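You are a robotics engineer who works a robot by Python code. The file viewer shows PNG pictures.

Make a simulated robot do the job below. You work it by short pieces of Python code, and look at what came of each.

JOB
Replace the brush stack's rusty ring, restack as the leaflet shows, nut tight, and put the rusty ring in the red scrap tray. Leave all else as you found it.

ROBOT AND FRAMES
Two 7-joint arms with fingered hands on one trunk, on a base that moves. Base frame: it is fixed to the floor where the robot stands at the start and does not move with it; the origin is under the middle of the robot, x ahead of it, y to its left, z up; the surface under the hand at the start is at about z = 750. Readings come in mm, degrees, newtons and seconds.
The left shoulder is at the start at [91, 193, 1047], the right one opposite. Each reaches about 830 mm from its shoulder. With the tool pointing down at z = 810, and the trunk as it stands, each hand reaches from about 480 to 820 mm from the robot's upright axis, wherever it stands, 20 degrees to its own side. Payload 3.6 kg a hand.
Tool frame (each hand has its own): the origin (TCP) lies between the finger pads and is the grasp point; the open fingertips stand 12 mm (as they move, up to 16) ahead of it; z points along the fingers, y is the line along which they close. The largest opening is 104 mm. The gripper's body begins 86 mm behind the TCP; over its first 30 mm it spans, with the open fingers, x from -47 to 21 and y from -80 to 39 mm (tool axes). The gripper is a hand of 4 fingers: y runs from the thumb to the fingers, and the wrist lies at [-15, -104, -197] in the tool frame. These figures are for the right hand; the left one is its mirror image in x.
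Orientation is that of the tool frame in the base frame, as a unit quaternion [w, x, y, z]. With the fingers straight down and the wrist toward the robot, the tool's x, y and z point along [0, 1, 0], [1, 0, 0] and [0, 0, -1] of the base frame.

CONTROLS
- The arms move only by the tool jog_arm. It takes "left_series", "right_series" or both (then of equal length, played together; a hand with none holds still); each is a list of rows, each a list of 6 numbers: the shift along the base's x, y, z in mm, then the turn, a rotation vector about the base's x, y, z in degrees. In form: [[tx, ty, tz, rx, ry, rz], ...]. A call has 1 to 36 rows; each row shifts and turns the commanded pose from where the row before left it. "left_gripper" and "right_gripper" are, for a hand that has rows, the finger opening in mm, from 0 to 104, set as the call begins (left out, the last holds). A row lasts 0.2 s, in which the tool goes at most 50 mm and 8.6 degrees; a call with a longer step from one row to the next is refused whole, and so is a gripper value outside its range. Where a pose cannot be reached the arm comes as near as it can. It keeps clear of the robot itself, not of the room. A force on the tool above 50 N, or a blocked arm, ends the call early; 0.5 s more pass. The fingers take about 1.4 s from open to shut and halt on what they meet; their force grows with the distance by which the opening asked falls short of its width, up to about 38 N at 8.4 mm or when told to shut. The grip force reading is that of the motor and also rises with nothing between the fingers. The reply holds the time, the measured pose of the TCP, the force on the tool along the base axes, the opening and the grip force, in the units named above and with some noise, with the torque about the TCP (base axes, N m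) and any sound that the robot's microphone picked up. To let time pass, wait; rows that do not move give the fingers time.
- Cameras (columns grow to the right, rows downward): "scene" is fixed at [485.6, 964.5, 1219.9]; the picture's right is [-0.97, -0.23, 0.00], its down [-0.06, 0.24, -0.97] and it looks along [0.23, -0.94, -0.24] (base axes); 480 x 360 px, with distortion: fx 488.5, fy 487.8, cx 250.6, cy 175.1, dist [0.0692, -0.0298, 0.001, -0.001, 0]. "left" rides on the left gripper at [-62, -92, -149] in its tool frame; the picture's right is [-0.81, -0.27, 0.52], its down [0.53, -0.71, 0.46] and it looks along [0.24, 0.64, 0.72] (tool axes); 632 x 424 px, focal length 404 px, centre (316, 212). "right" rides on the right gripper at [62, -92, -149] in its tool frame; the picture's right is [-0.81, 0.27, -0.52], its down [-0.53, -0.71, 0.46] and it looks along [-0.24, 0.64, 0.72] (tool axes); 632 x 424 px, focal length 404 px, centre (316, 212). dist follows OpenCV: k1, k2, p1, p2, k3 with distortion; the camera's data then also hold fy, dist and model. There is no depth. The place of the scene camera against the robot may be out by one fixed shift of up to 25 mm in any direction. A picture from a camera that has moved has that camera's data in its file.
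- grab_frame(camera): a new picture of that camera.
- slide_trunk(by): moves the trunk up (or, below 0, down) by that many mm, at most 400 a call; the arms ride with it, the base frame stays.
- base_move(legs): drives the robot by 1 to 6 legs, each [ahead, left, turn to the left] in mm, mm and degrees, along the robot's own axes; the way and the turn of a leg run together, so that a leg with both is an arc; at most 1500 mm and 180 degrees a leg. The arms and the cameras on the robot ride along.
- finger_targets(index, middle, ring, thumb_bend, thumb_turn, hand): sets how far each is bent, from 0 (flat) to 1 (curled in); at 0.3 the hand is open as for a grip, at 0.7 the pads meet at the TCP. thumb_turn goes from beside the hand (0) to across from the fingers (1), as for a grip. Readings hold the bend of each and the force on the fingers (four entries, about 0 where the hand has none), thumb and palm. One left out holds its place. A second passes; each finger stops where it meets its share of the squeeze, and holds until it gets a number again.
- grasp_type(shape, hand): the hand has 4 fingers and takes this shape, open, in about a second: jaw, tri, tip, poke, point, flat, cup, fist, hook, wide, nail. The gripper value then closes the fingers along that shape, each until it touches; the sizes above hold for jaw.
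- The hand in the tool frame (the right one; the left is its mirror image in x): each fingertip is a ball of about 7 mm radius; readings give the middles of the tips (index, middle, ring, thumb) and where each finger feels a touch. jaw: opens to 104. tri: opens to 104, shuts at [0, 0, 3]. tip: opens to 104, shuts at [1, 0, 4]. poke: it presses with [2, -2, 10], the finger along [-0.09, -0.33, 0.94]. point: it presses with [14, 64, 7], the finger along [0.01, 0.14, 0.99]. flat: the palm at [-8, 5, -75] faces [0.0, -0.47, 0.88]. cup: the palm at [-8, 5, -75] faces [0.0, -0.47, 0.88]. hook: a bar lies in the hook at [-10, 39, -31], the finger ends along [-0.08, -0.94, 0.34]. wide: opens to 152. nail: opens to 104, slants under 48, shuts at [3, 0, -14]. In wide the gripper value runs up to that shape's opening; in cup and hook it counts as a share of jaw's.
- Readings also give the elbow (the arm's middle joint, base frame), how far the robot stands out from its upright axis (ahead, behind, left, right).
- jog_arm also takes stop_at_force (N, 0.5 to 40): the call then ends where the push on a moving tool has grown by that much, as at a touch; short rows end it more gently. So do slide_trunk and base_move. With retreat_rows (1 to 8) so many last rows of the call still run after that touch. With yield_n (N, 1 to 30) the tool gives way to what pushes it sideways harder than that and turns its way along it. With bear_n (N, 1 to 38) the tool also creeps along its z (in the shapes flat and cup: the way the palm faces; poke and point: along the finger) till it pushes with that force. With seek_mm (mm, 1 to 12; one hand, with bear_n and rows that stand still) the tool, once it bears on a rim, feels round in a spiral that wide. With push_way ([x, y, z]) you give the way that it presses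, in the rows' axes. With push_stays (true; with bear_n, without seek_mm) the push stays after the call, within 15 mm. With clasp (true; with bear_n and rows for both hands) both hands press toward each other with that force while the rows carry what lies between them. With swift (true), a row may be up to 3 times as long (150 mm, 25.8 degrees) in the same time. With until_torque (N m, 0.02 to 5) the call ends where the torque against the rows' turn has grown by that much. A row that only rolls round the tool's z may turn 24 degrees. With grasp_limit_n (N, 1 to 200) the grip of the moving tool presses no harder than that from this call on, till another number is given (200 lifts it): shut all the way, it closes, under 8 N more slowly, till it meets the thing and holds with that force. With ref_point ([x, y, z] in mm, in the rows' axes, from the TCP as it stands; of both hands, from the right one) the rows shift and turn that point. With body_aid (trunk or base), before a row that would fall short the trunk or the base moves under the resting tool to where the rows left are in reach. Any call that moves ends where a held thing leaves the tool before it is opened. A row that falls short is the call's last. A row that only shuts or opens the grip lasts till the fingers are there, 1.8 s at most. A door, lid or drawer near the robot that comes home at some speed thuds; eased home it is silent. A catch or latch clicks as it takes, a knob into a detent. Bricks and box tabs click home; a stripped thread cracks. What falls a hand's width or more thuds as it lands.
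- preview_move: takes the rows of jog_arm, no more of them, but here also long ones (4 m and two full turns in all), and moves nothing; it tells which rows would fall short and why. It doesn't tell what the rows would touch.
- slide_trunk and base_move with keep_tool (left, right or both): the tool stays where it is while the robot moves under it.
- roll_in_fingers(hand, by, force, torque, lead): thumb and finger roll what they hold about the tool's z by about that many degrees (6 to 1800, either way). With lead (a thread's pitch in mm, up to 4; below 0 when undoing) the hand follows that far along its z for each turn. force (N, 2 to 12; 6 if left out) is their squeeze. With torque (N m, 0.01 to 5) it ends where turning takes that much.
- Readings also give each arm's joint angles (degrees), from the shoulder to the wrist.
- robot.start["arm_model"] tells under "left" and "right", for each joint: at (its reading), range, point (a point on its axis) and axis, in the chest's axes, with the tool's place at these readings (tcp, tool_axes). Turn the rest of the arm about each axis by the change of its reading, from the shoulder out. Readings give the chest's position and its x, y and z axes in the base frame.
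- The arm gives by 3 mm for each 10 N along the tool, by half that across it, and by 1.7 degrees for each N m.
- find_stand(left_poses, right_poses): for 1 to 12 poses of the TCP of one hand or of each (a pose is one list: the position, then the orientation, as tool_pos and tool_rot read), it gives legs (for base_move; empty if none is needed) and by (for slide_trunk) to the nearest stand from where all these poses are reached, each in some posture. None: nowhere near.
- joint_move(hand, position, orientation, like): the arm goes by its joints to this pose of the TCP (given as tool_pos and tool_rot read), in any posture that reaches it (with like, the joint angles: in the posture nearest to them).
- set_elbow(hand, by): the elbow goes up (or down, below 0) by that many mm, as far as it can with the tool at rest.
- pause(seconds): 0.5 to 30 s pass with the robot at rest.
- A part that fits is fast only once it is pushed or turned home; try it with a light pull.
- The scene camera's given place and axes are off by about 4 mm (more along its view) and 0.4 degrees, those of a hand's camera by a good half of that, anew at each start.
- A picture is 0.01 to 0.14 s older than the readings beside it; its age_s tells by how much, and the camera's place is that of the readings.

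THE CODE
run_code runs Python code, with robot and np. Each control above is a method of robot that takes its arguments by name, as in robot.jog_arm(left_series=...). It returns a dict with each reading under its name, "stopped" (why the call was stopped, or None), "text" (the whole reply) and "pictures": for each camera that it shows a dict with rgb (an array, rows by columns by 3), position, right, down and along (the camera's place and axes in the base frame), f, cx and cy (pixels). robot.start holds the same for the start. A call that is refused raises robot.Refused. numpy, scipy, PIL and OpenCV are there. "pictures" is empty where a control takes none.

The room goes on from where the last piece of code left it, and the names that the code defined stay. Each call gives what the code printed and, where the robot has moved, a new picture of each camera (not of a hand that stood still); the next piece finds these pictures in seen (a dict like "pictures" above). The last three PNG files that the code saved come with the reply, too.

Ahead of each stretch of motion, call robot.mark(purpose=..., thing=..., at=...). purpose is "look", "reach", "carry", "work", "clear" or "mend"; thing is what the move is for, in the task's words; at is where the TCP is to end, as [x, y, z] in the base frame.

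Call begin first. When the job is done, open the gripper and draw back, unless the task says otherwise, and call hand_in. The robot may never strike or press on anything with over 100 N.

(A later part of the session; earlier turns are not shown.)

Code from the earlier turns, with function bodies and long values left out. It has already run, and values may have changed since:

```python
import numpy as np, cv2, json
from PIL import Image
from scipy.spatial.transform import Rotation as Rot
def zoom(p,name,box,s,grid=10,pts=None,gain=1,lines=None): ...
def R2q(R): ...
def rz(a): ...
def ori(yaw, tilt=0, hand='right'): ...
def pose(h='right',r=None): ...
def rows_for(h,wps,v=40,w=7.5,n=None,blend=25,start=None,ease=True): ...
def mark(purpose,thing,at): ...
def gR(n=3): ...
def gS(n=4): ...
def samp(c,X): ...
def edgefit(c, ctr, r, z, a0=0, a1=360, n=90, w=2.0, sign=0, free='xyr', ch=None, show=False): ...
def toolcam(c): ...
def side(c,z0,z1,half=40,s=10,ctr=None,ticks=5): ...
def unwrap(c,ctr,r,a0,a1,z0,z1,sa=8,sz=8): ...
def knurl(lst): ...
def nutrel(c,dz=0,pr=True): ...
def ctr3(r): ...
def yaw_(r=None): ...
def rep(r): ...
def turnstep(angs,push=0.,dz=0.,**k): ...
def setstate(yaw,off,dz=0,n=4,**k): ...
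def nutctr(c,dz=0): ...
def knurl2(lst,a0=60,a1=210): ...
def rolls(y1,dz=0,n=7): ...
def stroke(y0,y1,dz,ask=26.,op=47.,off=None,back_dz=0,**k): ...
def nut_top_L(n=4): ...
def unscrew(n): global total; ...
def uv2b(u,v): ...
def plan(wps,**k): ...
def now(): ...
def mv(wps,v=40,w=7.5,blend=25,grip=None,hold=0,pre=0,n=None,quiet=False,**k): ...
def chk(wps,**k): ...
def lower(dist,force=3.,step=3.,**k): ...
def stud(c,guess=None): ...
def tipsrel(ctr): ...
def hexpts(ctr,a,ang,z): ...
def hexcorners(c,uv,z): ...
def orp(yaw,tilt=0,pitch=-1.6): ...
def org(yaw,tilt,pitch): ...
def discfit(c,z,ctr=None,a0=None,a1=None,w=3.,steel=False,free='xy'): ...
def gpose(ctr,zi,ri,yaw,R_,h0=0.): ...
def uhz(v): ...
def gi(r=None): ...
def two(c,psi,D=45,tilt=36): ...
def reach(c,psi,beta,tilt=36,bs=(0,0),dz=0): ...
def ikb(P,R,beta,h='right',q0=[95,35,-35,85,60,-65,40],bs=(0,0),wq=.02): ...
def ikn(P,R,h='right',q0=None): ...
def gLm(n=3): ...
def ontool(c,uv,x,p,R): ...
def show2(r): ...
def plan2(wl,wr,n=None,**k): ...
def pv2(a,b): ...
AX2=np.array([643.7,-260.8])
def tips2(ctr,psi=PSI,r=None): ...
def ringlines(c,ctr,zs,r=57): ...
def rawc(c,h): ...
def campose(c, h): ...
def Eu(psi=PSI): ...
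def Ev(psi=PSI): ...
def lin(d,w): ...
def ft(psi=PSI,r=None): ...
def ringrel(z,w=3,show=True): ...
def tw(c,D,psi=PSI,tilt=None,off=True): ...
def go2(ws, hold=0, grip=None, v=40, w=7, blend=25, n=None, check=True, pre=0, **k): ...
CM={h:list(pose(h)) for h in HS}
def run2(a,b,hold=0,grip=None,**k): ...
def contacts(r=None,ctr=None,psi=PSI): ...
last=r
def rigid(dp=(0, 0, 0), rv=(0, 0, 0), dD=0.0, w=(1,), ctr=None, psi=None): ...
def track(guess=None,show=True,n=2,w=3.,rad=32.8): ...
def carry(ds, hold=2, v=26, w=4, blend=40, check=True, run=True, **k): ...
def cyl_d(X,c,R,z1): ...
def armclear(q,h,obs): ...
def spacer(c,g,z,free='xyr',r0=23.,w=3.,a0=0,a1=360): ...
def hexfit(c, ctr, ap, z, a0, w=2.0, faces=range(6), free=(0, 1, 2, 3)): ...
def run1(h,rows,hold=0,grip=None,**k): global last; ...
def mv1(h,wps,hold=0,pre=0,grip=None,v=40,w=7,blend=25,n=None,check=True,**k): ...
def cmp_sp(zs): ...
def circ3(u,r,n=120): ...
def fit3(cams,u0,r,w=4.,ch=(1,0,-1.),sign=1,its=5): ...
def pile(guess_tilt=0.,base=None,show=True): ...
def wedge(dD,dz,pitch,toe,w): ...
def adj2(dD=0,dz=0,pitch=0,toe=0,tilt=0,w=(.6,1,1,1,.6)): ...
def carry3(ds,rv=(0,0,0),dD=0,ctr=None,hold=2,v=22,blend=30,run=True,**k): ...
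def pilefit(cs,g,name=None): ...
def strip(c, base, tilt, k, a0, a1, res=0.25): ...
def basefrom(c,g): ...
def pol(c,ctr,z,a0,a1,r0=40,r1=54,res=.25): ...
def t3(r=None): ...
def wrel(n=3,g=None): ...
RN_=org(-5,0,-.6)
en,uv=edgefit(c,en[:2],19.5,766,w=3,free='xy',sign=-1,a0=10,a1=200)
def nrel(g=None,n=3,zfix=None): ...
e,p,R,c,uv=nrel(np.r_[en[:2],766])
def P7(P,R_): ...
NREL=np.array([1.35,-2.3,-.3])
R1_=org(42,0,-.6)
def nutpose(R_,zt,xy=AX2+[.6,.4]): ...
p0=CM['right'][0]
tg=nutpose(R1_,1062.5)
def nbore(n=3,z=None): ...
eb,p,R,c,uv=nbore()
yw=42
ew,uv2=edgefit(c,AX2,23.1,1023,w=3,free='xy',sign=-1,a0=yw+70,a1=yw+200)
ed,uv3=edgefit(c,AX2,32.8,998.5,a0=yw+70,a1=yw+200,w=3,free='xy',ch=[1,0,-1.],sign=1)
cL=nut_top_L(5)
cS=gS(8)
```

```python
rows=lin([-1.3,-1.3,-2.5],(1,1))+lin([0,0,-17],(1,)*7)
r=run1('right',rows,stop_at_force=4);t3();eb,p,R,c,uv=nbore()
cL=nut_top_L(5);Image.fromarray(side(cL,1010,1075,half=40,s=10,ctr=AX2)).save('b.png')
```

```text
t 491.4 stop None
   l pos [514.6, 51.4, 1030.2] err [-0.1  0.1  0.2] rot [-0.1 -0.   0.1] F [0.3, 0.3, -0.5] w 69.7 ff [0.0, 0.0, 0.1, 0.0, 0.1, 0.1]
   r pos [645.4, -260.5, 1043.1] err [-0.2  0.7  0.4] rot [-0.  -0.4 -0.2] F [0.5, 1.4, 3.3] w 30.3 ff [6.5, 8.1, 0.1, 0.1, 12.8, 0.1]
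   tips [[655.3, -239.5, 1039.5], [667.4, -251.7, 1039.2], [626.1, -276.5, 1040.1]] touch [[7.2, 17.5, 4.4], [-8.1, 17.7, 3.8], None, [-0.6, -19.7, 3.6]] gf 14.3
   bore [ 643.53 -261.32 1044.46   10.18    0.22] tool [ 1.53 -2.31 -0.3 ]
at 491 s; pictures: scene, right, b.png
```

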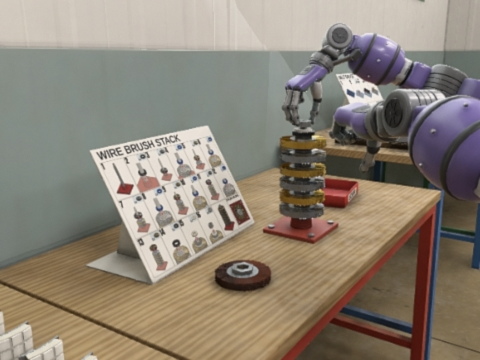

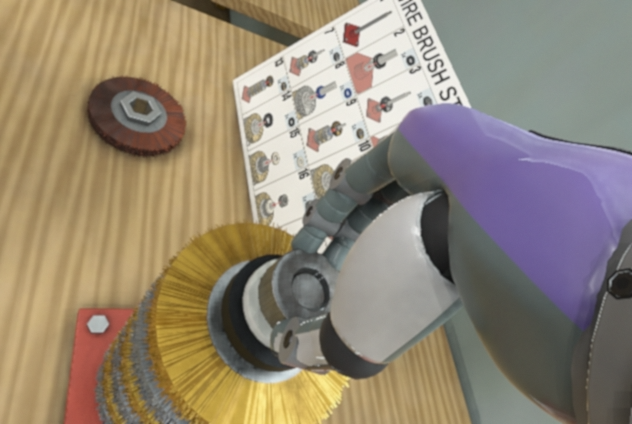

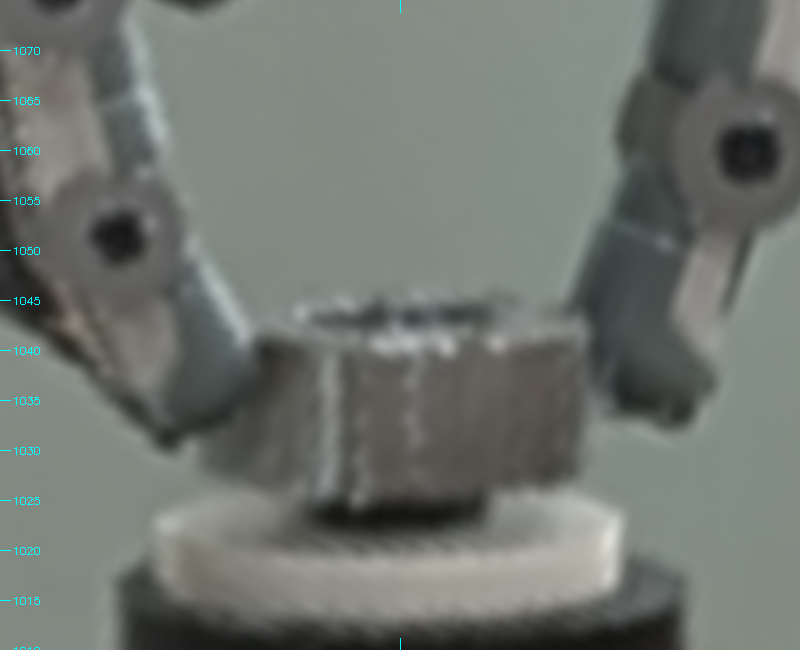

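```python
state={'yaw':42.,'off':np.array([1.45,-2.3])}
def rollsw(y1,dz,w):
    y0=state['yaw'];w=np.array(w,float);w/=w.sum();rows=[]
    for s in w:
        a=(y1-y0)*s;d=ori(state['yaw']).apply(np.r_[state['off'],0])-ori(state['yaw']+a).apply(np.r_[state['off'],0])
        state['yaw']+=a;rows.append([float(d[0]),float(d[1]),float(dz*s),0.,0.,float(a)])
    return rows
mark('work','nut',CM['right'][0])
r=run1('right',rollsw(-70,-.6,[.5,.8]+[1]*11+[.8,.5]),hold=1,until_torque=.35);t3();print(r['right_ft_torque'],yaw_(r),r['right_joint angles'])
eb,p,R,c,uv=nbore()
cL=nut_top_L(5);Image.fromarray(side(cL,1010,1075,half=40,s=10,ctr=AX2)).save('b.png')
```

```text
t 494.8 stop None
   l pos [514.5, 50.9, 1031.1] err [-0.2 -0.4  1.1] rot [0.  0.  0.4] F [-0.8, -0.4, 0.5] w 69.7 ff [0.0, 0.0, 0.1, 0.0, 0.0, 0.1]
   r pos [645.9, -262.6, 1043.2] err [3.5 1.7 1.1] rot [-0.1 -0.  -0.2] F [4.4, 4.8, 3.1] w 29.4 ff [7.3, 5.6, 0.0, 0.1, 14.9, 0.0]
   tips [[662.4, -279.1, 1040.2], [643.3, -286.2, 1039.5], [638.3, -238.7, 1040.3]] touch [[7.7, 16.9, 4.4], [-7.5, 17.1, 4.4], None, [0.9, -19.6, 3.5]] gf 13.9
[0.02, -0.03, 0.0] -70.1911682961079 [146.3, 1.0, -90.9, 38.0, 64.4, -105.3, 83.9]
   bore [ 646.94 -258.94 1044.02   10.18    0.15] tool [ 3.09 -2.33 -0.3 ]
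at 495 s; pictures: scene, right, b.png
```

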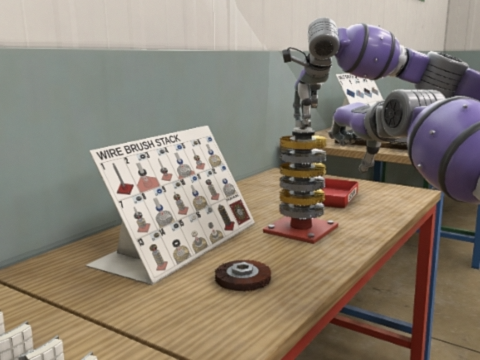

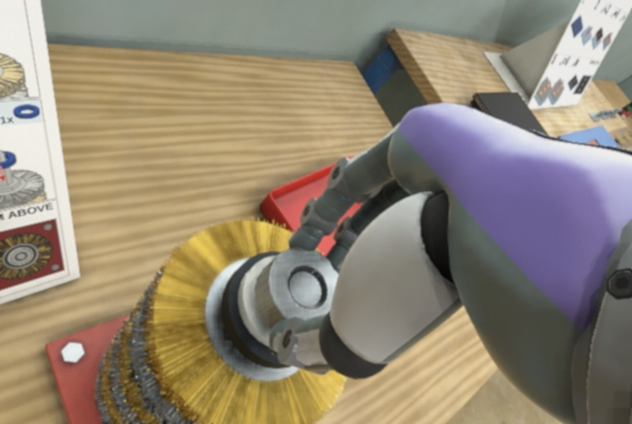

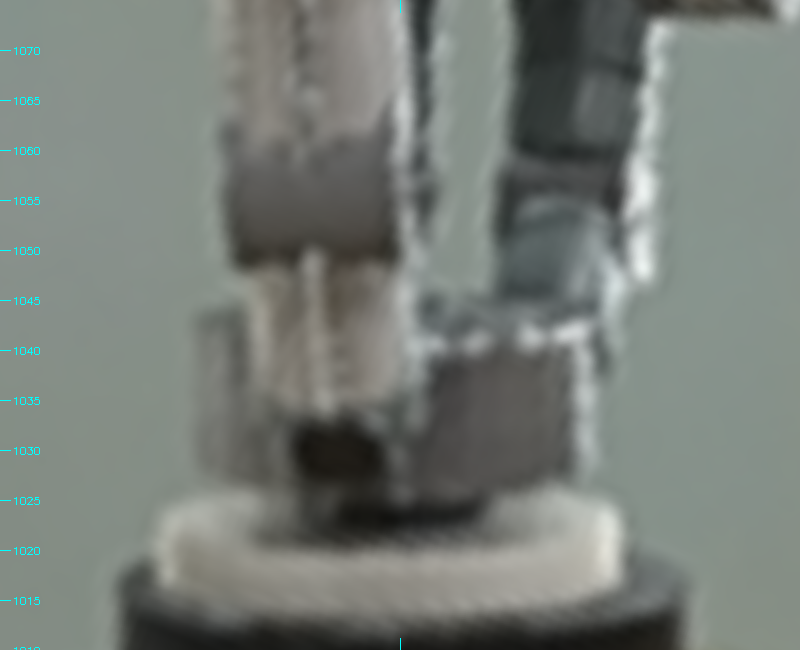

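```python
NC=np.array([645.7,-261.0]);state={'yaw':-70.,'off':np.array([-.5,-.6])}
W7=np.sin(np.linspace(0,np.pi,9)[1:-1])
def nut_gap(n=3):
    c=nut_top_L(n);im=side(c,1015,1050,half=22,s=10,ctr=AX2,ticks=0).astype(float);return im
def cyc(y0=42,y1=-70,ask=24.,op=48.,back_dz=0.,push=1.,pre=None,**k):
    rows=(pre or [[0.]*6])+rollsw(y0,back_dz+push,W7)
    r=robot.jog_arm(right_series=rows,right_gripper=op);upd(rows,r)
    if r['stopped']: print('STOP',r['stopped']);return r
    rows=[[0.]*6]+rollsw(y1,-(y0-y1)/180.,W7)
    rows[1][2]-=push*.5;rows[2][2]-=push*.5
    r=robot.jog_arm(right_series=rows,right_gripper=ask,**k);upd(rows,r);p,R=pose()
    print('t',r['clock'],r['stopped'],'yaw %.1f'%yaw_(r),'z %.1f/%.1f'%(p[2],CM['right'][0][2]),'Ftool',R.inv().apply(r['right_force']).round(1),'Tz',r['right_ft_torque'][2],'w',r['right_grip_width'],'ff',r['right_finger forces'],'tips',[r['right_fingertips'][i][:2] for i in (0,1,3)])
    return r
def upd(rows,r):
    global last
    last=r
    for w in rows: CM['right']=[CM['right'][0]+np.array(w[:3]),Rot.from_rotvec(np.radians(w[3:]))*CM['right'][1]]
tgt=np.r_[NC,CM['right'][0][2]-2.2]-ori(-70).apply(np.r_[state['off'],0])
fix=[float(v) for v in np.r_[tgt-CM['right'][0],(ori(-70)*CM['right'][1].inv()).as_rotvec(degrees=True)]];print(np.round(fix,2))
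G=[nut_gap()];turned=112
r=cyc(pre=[[0.]*6,fix]);turned+=112;G.append(nut_gap())
if not r['stopped']: r=cyc();turned+=112;G.append(nut_gap())
if not r['stopped']: r=cyc();turned+=112;G.append(nut_gap())
Image.fromarray(np.hstack([g[:,180:] for g in G]).astype(np.uint8)).save('a.png')
```

```text
[ 4.02  2.89 -2.2   0.56  0.21 -0.  ]
t 502.4 None yaw -70.2 z 1040.4/1039.3 Ftool [-1.7 -2.3 -0.7] Tz 0.07 w 33.7 ff [5.7, 5.4, 0.0, 0.0, 12.9, 0.1] tips [[8.1, 20.8], [-9.3, 21.0], [-0.8, -24.9]]
t 507.9 None yaw -70.2 z 1039.4/1038.7 Ftool [-0.6 -0.9 -0.3] Tz 0.03 w 33.7 ff [5.9, 5.8, 0.0, 0.0, 12.9, 0.0] tips [[7.9, 23.3], [-9.0, 21.7], [-1.2, -23.8]]
t 513.4 None yaw -70.3 z 1039.9/1038.1 Ftool [-1.5 -2.8 -0.1] Tz 0.02 w 33.4 ff [4.7, 5.2, 0.0, 0.0, 12.3, 0.1] tips [[9.3, 21.8], [-8.9, 23.3], [-0.3, -24.0]]
at 513 s; pictures: scene, right, a.png
```

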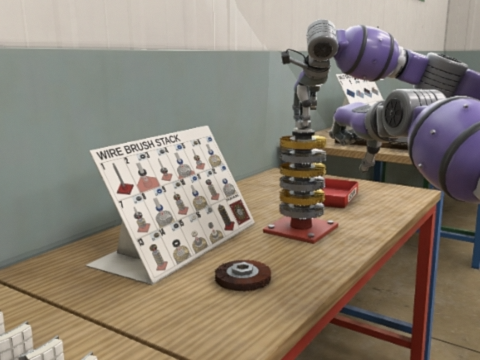

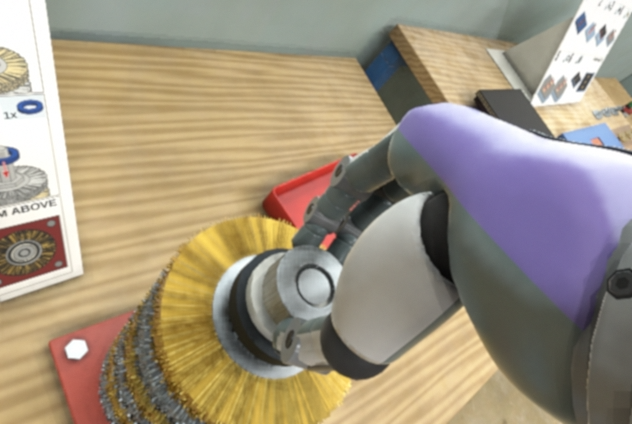

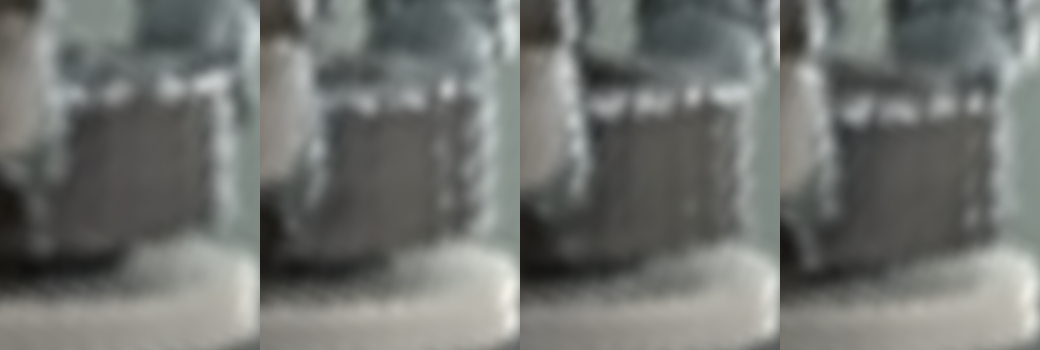

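```python
G=[nut_gap()]
for i in range(7):
    r=cyc(push=.6);turned+=112;G.append(nut_gap())
    if r['stopped'] or abs(r['right_ft_torque'][2])>.11: break
print(turned);Image.fromarray(np.hstack([g[:,260:] for g in G]).astype(np.uint8)).save('a.png')
```

```text
t 518.7 None yaw -69.9 z 1038.9/1037.4 Ftool [-2.9 -4.1 -0.1] Tz 0.05 w 31.6 ff [4.7, 6.0, 0.1, 0.1, 14.0, 0.0] tips [[8.6, 22.2], [-8.7, 22.0], [-1.2, -24.9]]
t 524.6 None yaw -70.1 z 1037.9/1036.8 Ftool [-3.2 -3.1  0.1] Tz 0.02 w 34.2 ff [4.6, 4.8, 0.1, 0.0, 12.9, 0.0] tips [[7.9, 22.0], [-8.0, 22.5], [-1.9, -24.1]]
t 530.5 None yaw -70.1 z 1038.4/1036.2 Ftool [-0.1 -2.1 -0.6] Tz 0.0 w 32.0 ff [5.6, 5.6, 0.0, 0.0, 13.1, 0.1] tips [[8.2, 22.1], [-8.9, 23.2], [-1.0, -23.9]]
t 536.1 None yaw -70.1 z 1037.0/1035.6 Ftool [-3.3 -3.3 -0.4] Tz 0.03 w 30.5 ff [6.1, 5.6, 0.0, 0.0, 13.6, 0.0] tips [[7.5, 21.3], [-9.1, 22.0], [-0.2, -25.8]]
t 541.9 None yaw -70.4 z 1036.1/1034.9 Ftool [-3.6 -3.5 -0.3] Tz 0.02 w 33.2 ff [4.7, 5.2, 0.0, 0.0, 12.8, 0.0] tips [[8.2, 23.1], [-9.6, 23.2], [-1.3, -24.6]]
t 547.8 None yaw -70.2 z 1035.2/1034.3 Ftool [-1.4 -3.9 -0.6] Tz 0.02 w 33.4 ff [4.8, 5.4, 0.0, 0.1, 13.1, 0.1] tips [[8.6, 22.2], [-9.4, 23.4], [-0.3, -23.7]]
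t 553.3 None yaw -70.1 z 1035.2/1033.7 Ftool [-1.8 -2.7  0.1] Tz 0.02 w 32.5 ff [5.7, 5.4, 0.0, 0.0, 12.7, 0.1] tips [[9.1, 23.3], [-8.6, 23.0], [0.5, -23.9]]
1232
at 553 s; pictures: scene, right, a.png
```

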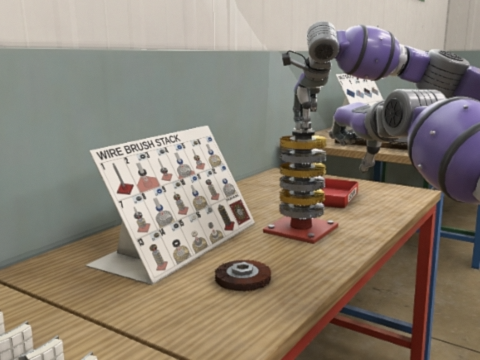

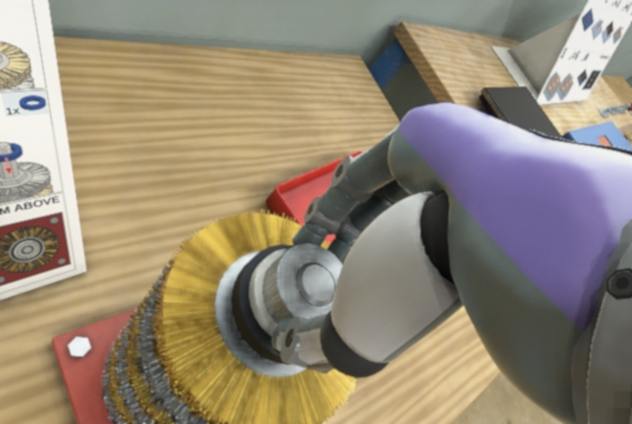

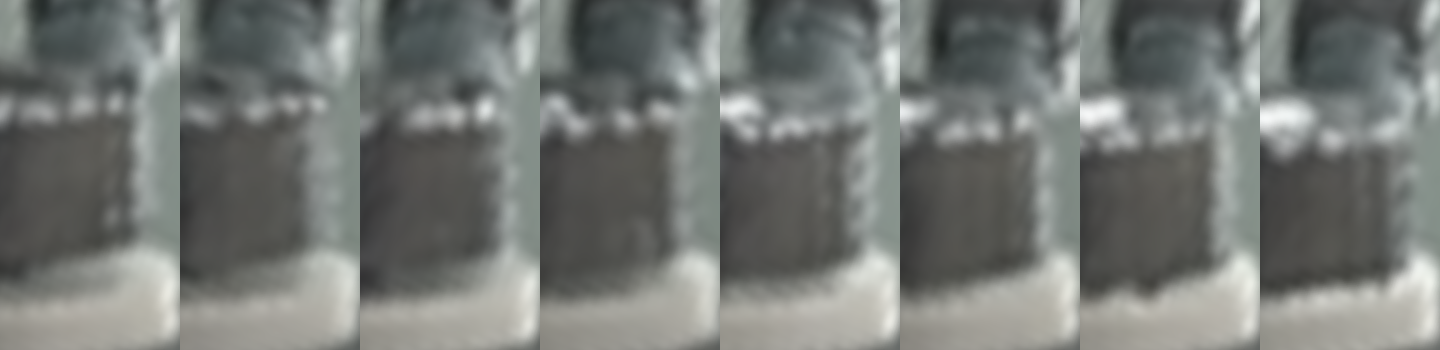

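```python
NC=NC+[-.5,.4]
def sync():
    p,R=pose();y=yaw_(last);CM['right']=[p,R];state['yaw']=y
def firm(y0=40,y1=-56,ask=16.,lim=.45,step=7.5,z=None,dz=None):
    z=CM['right'][0][2] if z is None else z
    tgt=np.r_[NC,z]-ori(state['yaw']).apply(np.r_[state['off'],0])
    fix=[float(v) for v in np.r_[tgt-CM['right'][0],(ori(state['yaw'])*CM['right'][1].inv()).as_rotvec(degrees=True)]]
    n=int(np.ceil(abs(y0-state['yaw'])/16));w=np.sin(np.linspace(0,np.pi,n+2)[1:-1]) if n>3 else np.ones(max(n,1))
    while abs(y0-state['yaw'])*w.max()/w.sum()>23: n+=1;w=np.sin(np.linspace(0,np.pi,n+2)[1:-1])
    rows=[[0.]*6,fix]+rollsw(y0,0,w)
    r=robot.jog_arm(right_series=rows,right_gripper=48.);upd(rows,r)
    if r['stopped']: print('STOP',r['stopped']);sync();return r
    n=int(np.ceil((y0-y1)/step));rows=[[0.]*6]*3+rollsw(y1,-.4 if dz is None else dz,[.5]+[1]*(n-1)+[.6])
    r=robot.jog_arm(right_series=rows,right_gripper=ask,grasp_limit_n=200,until_torque=lim);upd(rows,r);p,R=pose()
    if r['stopped']: sync()
    print('t',r['clock'],r['stopped'],'| yaw %.1f'%yaw_(r),'z %.1f'%p[2],'Ftool',R.inv().apply(r['right_force']).round(1),'Tz',r['right_ft_torque'][2],'w',r['right_grip_width'],'ff',r['right_finger forces'],'tips',[r['right_fingertips'][i][:2] for i in (0,1,3)]);print([l for l in r['text'].split('\n') if 'sound' in l.lower() or 'heard' in l.lower()])
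    return r
r=firm(z=1033.9);G=[nut_gap()];zoom(gR(2),'a.png',(220,200,400,400),4);
```

```text
t 560.7 None | yaw -55.9 z 1034.0 Ftool [ 3.8 -0.6 -0.1] Tz 0.06 w 23.5 ff [16.5, 22.2, 0.0, 0.0, 33.4, 0.0] tips [[9.1, 21.1], [-9.8, 21.0], [-1.1, -23.3]]
[]
at 561 s; pictures: scene, right, a.png
```

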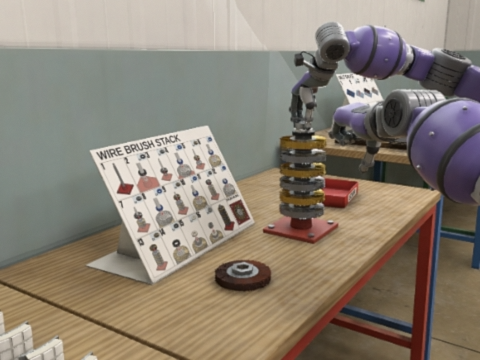

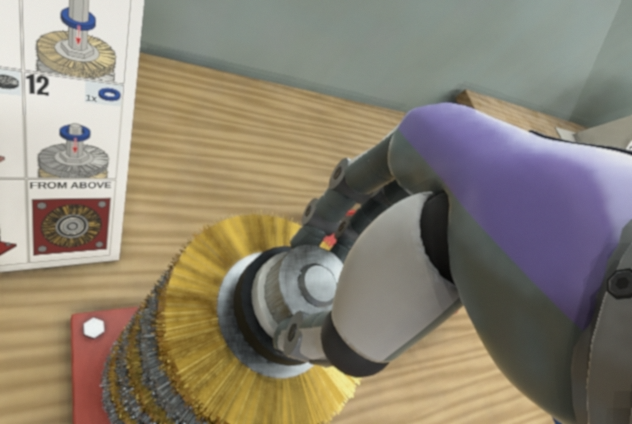

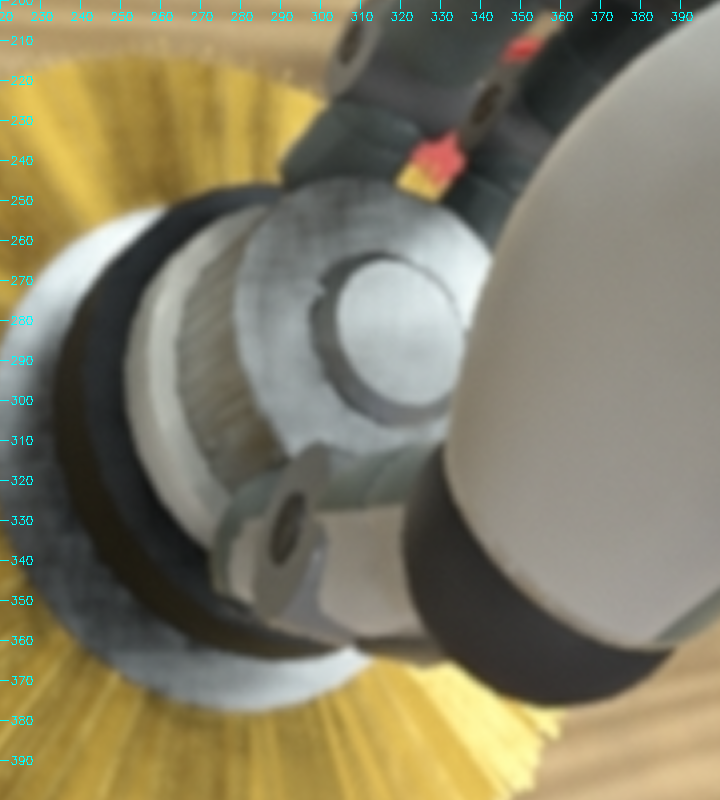

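```python
import inspect
mark('work','nut',[NC[0],NC[1],1033.9])
r=firm(y0=40,y1=-56,ask=16,lim=.45,z=1033.9,dz=0)
print(r['text'])
```

```text
t 568.3 None | yaw -56.5 z 1035.1 Ftool [ 0.2 -0.5 -0.6] Tz 0.07 w 22.9 ff [18.9, 19.5, 0.1, 0.0, 32.4, 0.1] tips [[10.6, 20.3], [-9.6, 21.5], [-0.6, -24.0]]
[]
clock: 568.3
left_tool_pos: [513.8, 51.0, 1031.4]
left_tool_rot: [0.325, 0.887, 0.328, -0.003]
left_force: [-0.4, 0.7, 0.7]
left_ft_torque: [-0.03, 0.05, 0.0]
left_grip_width: 69.7
left_gripper_force: 0.0
left_shape: tip
left_bend: [0.43, 0.93, 0.95, 0.45, 1.0]
left_finger forces: [0.0, 0.0, 0.1, 0.0, 0.0, 0.0]
left_fingertips: [[-0.1, 41.4, 4.2], [8.4, -3.4, -46.9], [24.8, -6.6, -55.4], [0.8, -42.9, 3.2]]
left_joint angles: [78.8, 83.8, -22.7, 130.1, 96.6, -35.2, 16.4]
left_elbow: [260.5, 453.6, 1026.1]
right_tool_pos: [646.4, -260.8, 1035.1]
right_tool_rot: [0.001, 0.958, 0.288, 0.0]
right_force: [-0.1, 0.5, 0.6]
right_ft_torque: [-0.05, -0.04, 0.07]
right_grip_width: 22.9
right_gripper_force: 31.9
right_shape: tri
right_bend: [0.59, 0.59, 1.0, 0.57, 1.0]
right_finger forces: [18.9, 19.5, 0.1, 0.0, 32.4, 0.1]
right_fingertips: [[10.6, 20.3, 3.9], [-9.6, 21.5, 3.9], [-25.3, -4.2, -65.8], [-0.6, -24.0, 3.5]]
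right_touch: [[8.1, 16.9, 4.3], [-7.3, 17.7, 4.3], -, [-0.3, -18.4, 2.7]]
right_joint angles: [149.3, 8.5, -97.2, 51.2, 73.2, -97.0, 79.5]
right_elbow: [315.2, -294.6, 1165.4]
right joints allow a turn about the tool's z of: [20.0, -100.0]
trunk travel left (down, up): [-271.0, 265.0]
robot x, y, heading: [1.0, 3.2, -14.1]
stands out: [738.0, 289.0, 571.0, 281.0]
chest position: [74.8, -17.9, 1053.8]
chest axes: [[0.7872, -0.1965, -0.5846], [0.2422, 0.9702, 0.0001], [0.5672, -0.1416, 0.8113]]
at 568 s; pictures: scene
```

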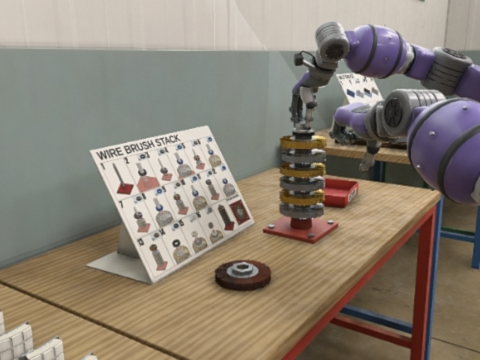

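```python
c=nut_top_L(4)
im=side(c,1005,1055,half=36,s=11,ctr=AX2)
Image.fromarray(im).save('a.png')
Image.fromarray(np.clip(c['rgb'],0,255).astype(np.uint8)).save('b.png')
```

```text
at 568 s; pictures: a.png, b.png
```

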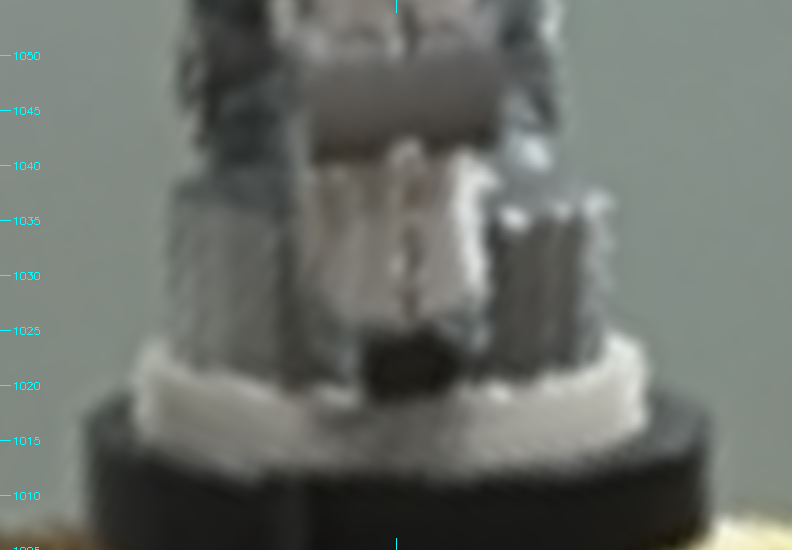

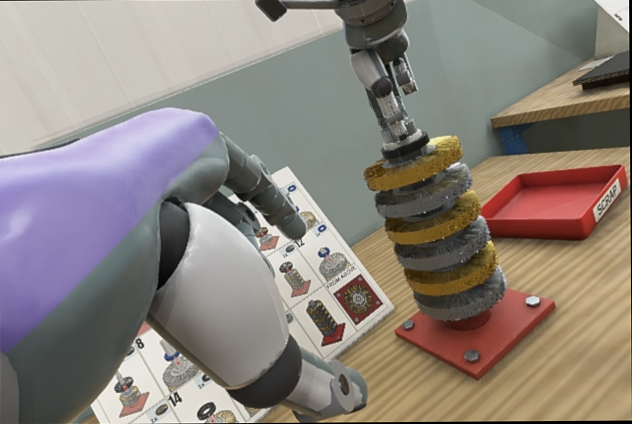

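```python
im0=im
r=firm(y0=40,y1=-56,ask=16,lim=.45,z=1033.7,dz=0)
c=nut_top_L(4)
im=side(c,1005,1055,half=36,s=11,ctr=AX2)
Image.fromarray(np.vstack([im0,im])).save('a.png')
```

```text
t 575.7 None | yaw -56.4 z 1034.9 Ftool [-2.4 -0.5  0.5] Tz 0.21 w 23.6 ff [18.6, 15.5, 0.0, 0.1, 32.2, 0.1] tips [[7.6, 19.8], [-7.4, 21.0], [-6.2, -22.4]]
[]
at 576 s; pictures: scene, a.png
```

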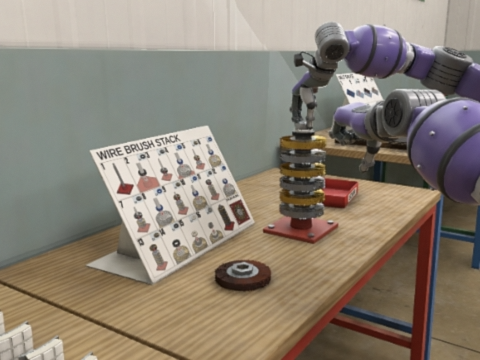

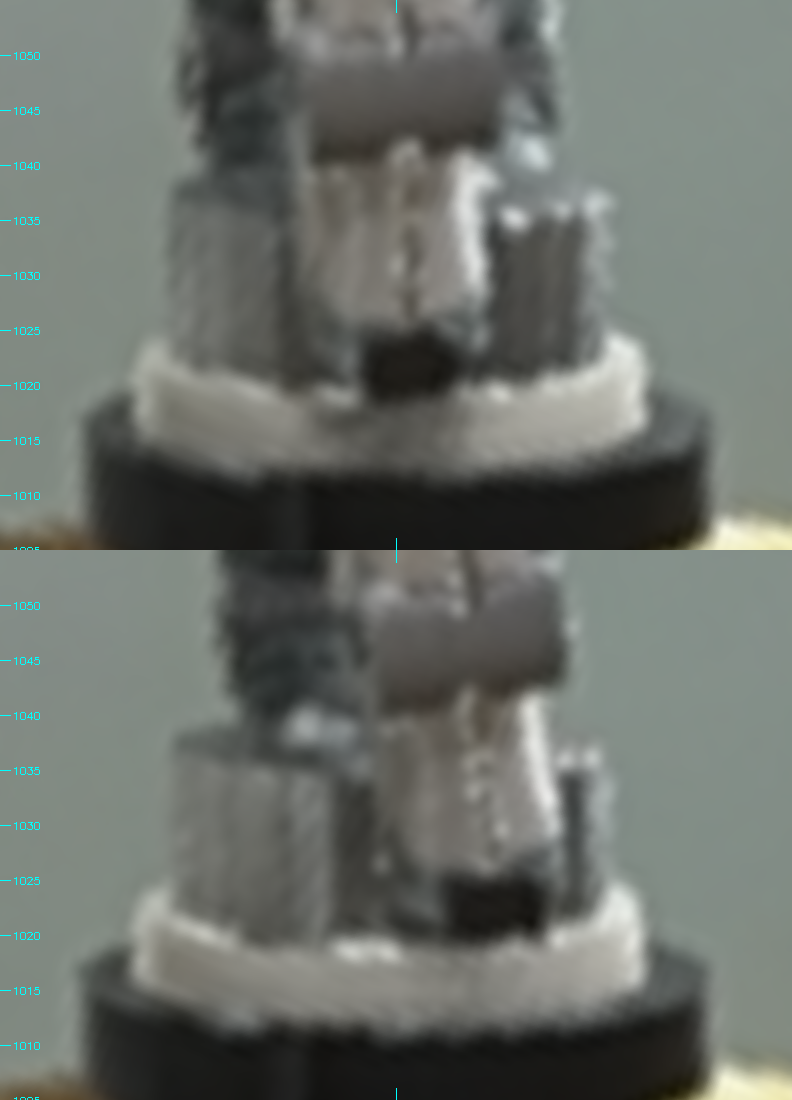

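```python
im0=im
r=firm(y0=40,y1=-60,ask=16,lim=.48,z=1033.6,dz=0)
c=nut_top_L(4)
im=side(c,1005,1055,half=36,s=11,ctr=AX2)
Image.fromarray(np.vstack([im0,im])).save('a.png');print(r['text'])
```

```text
t 583.6 stopped in row 13 (right hand): the torque grew by the amount asked; the commanded pose is now the measured one | yaw -16.5 z 1034.3 Ftool [-1.8  0.5 -1. ] Tz 0.36 w 23.5 ff [20.3, 15.6, 0.0, 0.0, 30.4, 0.1] tips [[11.1, 19.6], [-9.7, 21.2], [4.3, -23.6]]
[]
clock: 583.6
left_tool_pos: [513.8, 50.8, 1031.4]
left_tool_rot: [0.324, 0.887, 0.329, -0.001]
left_force: [-0.3, -0.6, 0.0]
left_ft_torque: [0.02, 0.0, -0.03]
left_grip_width: 69.7
left_gripper_force: 0.1
left_shape: tip
left_bend: [0.43, 0.93, 0.95, 0.45, 1.0]
left_finger forces: [0.1, 0.0, 0.0, 0.0, 0.0, 0.0]
left_fingertips: [[-0.1, 41.4, 4.2], [8.4, -3.4, -46.9], [24.8, -6.6, -55.4], [0.8, -42.9, 3.2]]
left_joint angles: [77.7, 83.7, -21.9, 130.2, 96.4, -35.1, 16.3]
left_elbow: [258.7, 452.2, 1025.9]
right_tool_pos: [645.8, -261.3, 1034.3]
right_tool_rot: [0.004, 0.801, 0.598, 0.001]
right_force: [0.0, -1.9, 1.0]
right_ft_torque: [0.01, 0.0, 0.36]
right_grip_width: 23.5
right_gripper_force: 32.9
right_shape: tri
right_bend: [0.59, 0.6, 1.0, 0.57, 0.99]
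right_finger forces: [20.3, 15.6, 0.0, 0.0, 30.4, 0.1]
right_fingertips: [[11.1, 19.6, 3.7], [-9.7, 21.2, 3.9], [-25.4, -4.2, -65.1], [4.3, -23.6, 3.3]]
right_touch: [[9.6, 17.7, 3.8], [-7.5, 16.8, 4.3], -, [4.0, -18.7, 3.3]]
right_joint angles: [147.6, 22.7, -91.8, 66.7, 78.5, -78.7, 47.6]
right_elbow: [290.2, -366.8, 1153.9]
right joints allow a turn about the tool's z of: [60.0, -70.0]
trunk travel left (down, up): [-271.0, 265.0]
robot x, y, heading: [1.0, 3.1, -14.1]
stands out: [748.0, 289.0, 571.0, 353.0]
chest position: [74.5, -17.9, 1053.5]
chest axes: [[0.7879, -0.1966, -0.5835], [0.2422, 0.9702, 0.0002], [0.5661, -0.1415, 0.8121]]
stopped in row 13 (right hand): the torque grew by the amount asked; the commanded pose is now the measured one
at 584 s; pictures: scene, right, a.png
```

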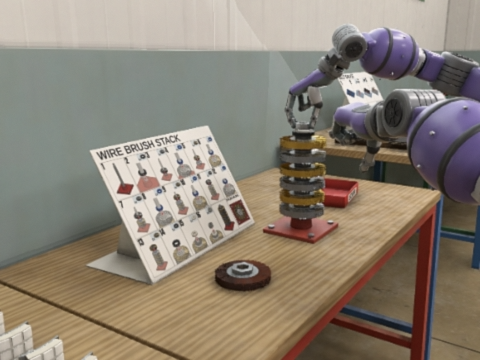

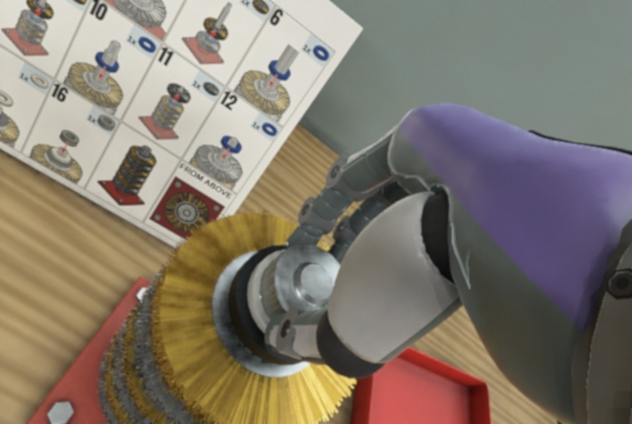

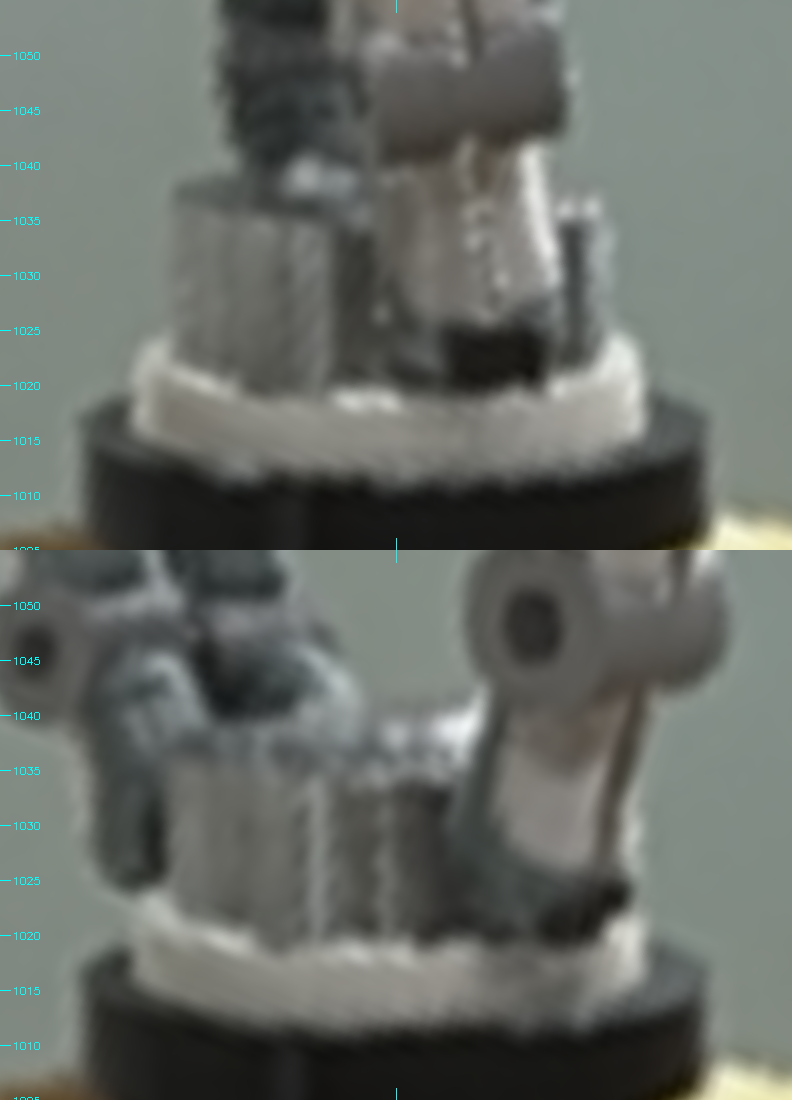

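```python
im0=im
rows=rollsw(state['yaw']-40,0,[1]*12)
r=robot.jog_arm(right_series=rows,until_torque=.22);upd(rows,r)
if r['stopped']: sync()
print(r['stopped'],yaw_(r),r['right_ft_torque'],r['right_force'],r['right_fingertips'],r['right_finger forces'],r['right_touch'])
print([l for l in r['text'].split('\n') if 'sound' in l.lower() or 'heard' in l.lower()])
c=nut_top_L(4)
im=side(c,1005,1055,half=36,s=11,ctr=AX2)
Image.fromarray(np.vstack([im0,im])).save('a.png')
```

```text
None -56.648681806331886 [-0.12, 0.26, 0.08] [9.1, 6.9, 1.6] [[11.3, 15.1, 3.1], [-8.1, 21.7, 5.6], [-25.4, -4.2, -65.1], [-1.7, -20.1, 2.7]] [9.8, 11.5, 0.1, 0.1, 17.7, 0.0] [[9.0, 14.7, 5.5], [-5.0, 18.5, 8.8], None, [-1.2, -19.6, 3.2]]
[]
at 589 s; pictures: scene, right, a.png
```

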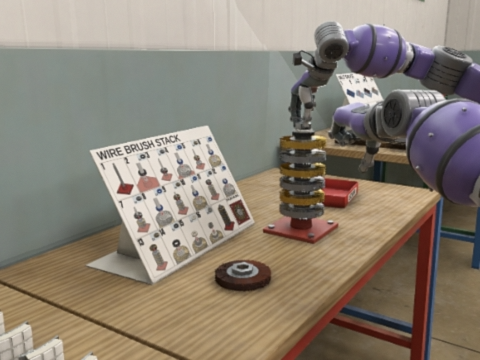

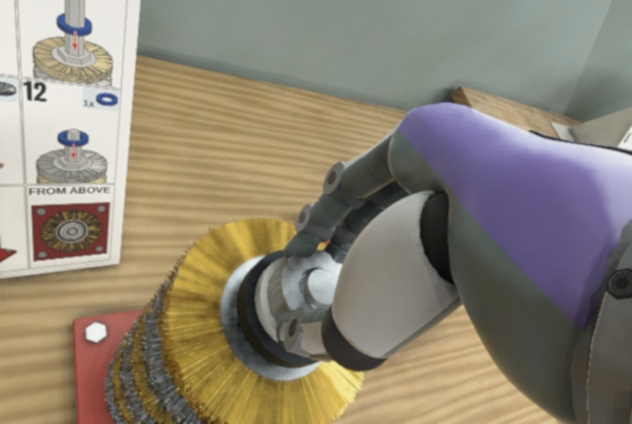

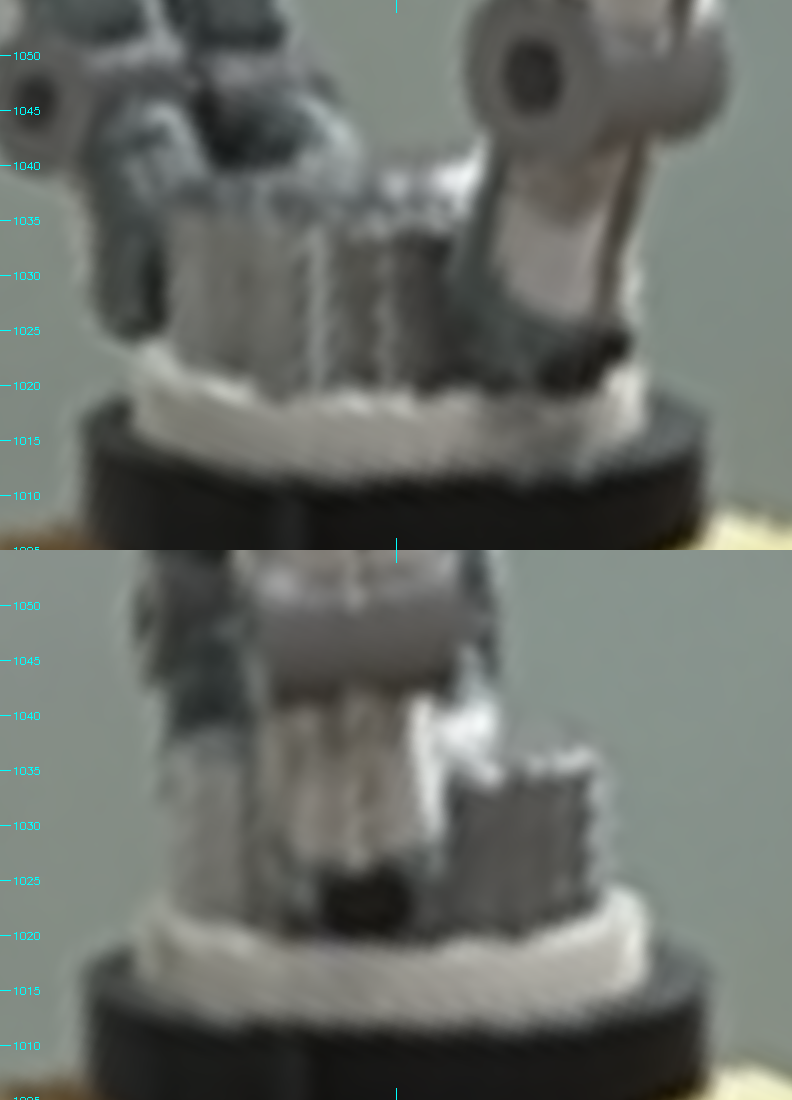

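```python
mark('work','nut',[NC[0],NC[1],1033.6])
y0=20
tgt=np.r_[NC,1033.6]-ori(state['yaw']).apply(np.r_[state['off'],0])
fix=[float(v) for v in np.r_[tgt-CM['right'][0],(ori(state['yaw'])*CM['right'][1].inv()).as_rotvec(degrees=True)]]
n=5;w=np.sin(np.linspace(0,np.pi,n+2)[1:-1])
rows=[[0.]*6,fix]+rollsw(y0,0,w)
r=robot.jog_arm(right_series=rows,right_gripper=48.);upd(rows,r)
print(r['stopped'],pose()[0],yaw_(r),r['right_force'],r['right_ft_torque'])
cA=nut_top_L(6);imA=side(cA,1005,1055,half=36,s=11,ctr=AX2);rA=gR(4)
rows=[[0.]*6]*3+rollsw(y0-48,0,[1]*14)
r=robot.jog_arm(right_series=rows,right_gripper=16.,grasp_limit_n=200,until_torque=.5);upd(rows,r)
if r['stopped']: sync()
print(r['stopped'],yaw_(r),r['right_ft_torque'],r['right_force'],r['right_fingertips'],r['right_finger forces'],r['right_touch'])
print([l for l in r['text'].split('\n') if 'sound' in l.lower() or 'heard' in l.lower()])
cB=nut_top_L(6);imB=side(cB,1005,1055,half=36,s=11,ctr=AX2)
Image.fromarray(np.vstack([imA,imB])).save('a.png')
```

```text
None [ 646.1 -260.1 1033. ] 19.124359557647757 [0.5, -0.2, 0.2] [-0.01, 0.0, -0.01]
stopped in row 17 (right hand): the torque grew by the amount asked; the commanded pose is now the measured one -27.737418946528372 [-0.03, -0.08, 0.06] [6.2, 6.2, 3.2] [[9.7, 10.3, 2.6], [-8.3, 22.8, 5.9], [-24.5, -4.8, -65.2], [4.0, -13.8, 2.3]] [4.4, 9.9, 0.0, 0.0, 9.6, 0.0] [[4.9, 11.5, 9.9], [-8.2, 20.7, 8.2], None, [1.3, -13.3, 3.7]]
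[]
at 598 s; pictures: scene, right, a.png
```

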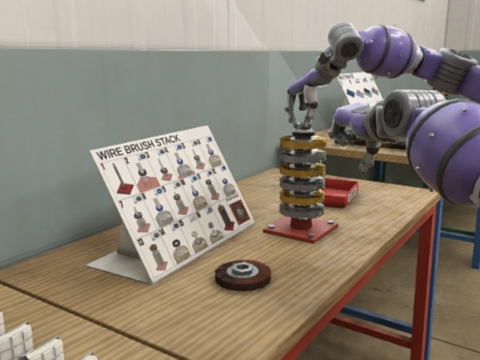

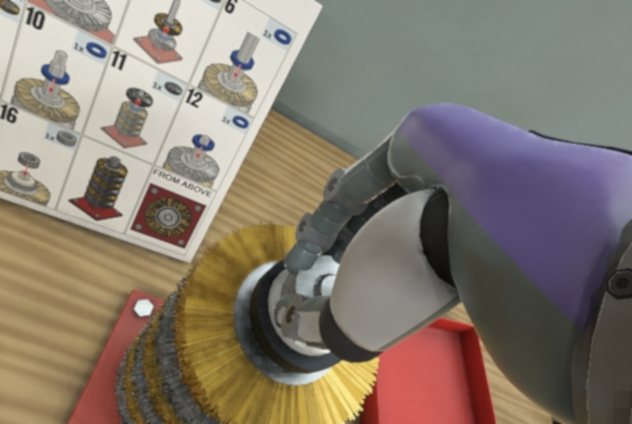

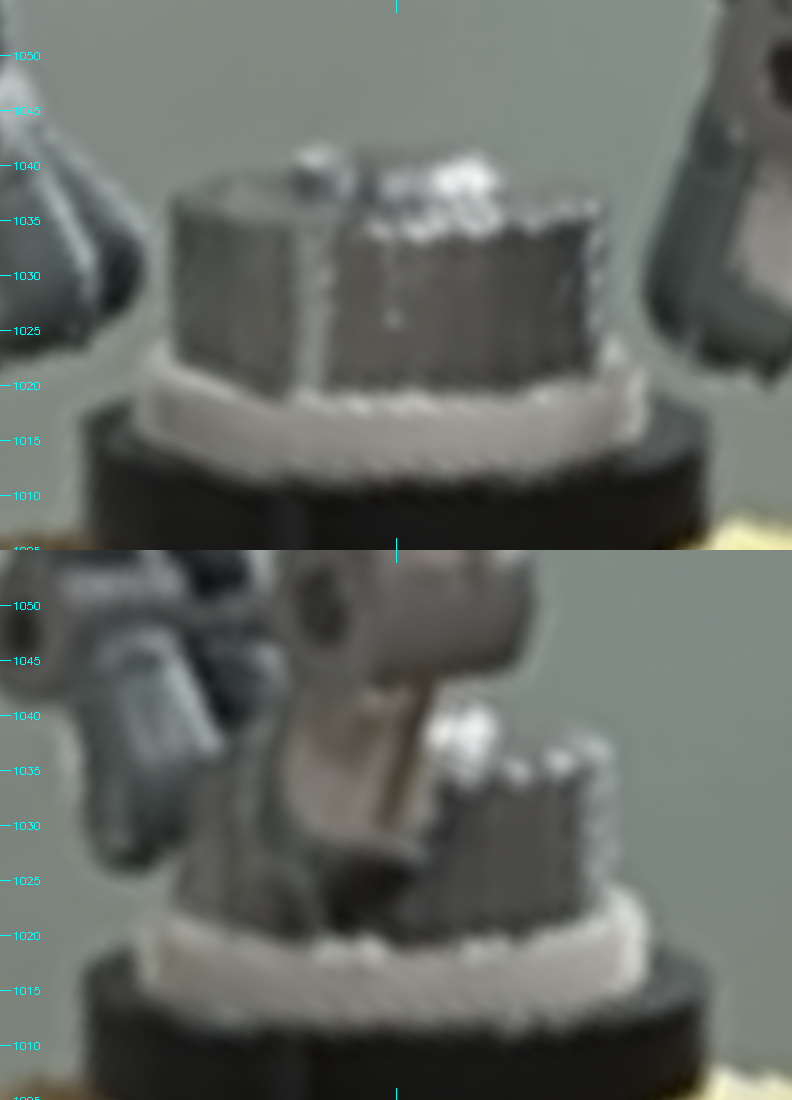

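```python
mark('clear','nut',[NC[0],NC[1],1034])
rows=[[0.]*6]*2
r=robot.jog_arm(right_series=rows,right_gripper=56.);upd(rows,r)
print(r['stopped'],pose()[0],yaw_(r),r['right_force'],r['right_ft_torque'],r['right_finger forces'])
cC=nut_top_L(8);imC=side(cC,1005,1055,half=36,s=11,ctr=AX2);rC=gR(6)
Image.fromarray(np.vstack([imA,imC])).save('a.png')
def topn(c,z,half=30,s=12):
    g=np.arange(-half*s,half*s)/s
    X=np.stack(np.broadcast_arrays(NC[0]-g[:,None],NC[1]-g[None,:],z),-1).astype(float)
    return np.clip(samp(c,X),0,255).astype(np.uint8)
Image.fromarray(np.hstack([topn(rA,1037.5),topn(rC,1037.5)])).save('b.png')
```

```text
None [ 649.2 -250.9 1036.9] -27.737418946528372 [0.0, -0.4, -0.5] [0.0, -0.03, -0.07] [0.1, 0.0, 0.0, 0.0, 0.0, 0.1]
at 601 s; pictures: scene, right, a.png, b.png
```

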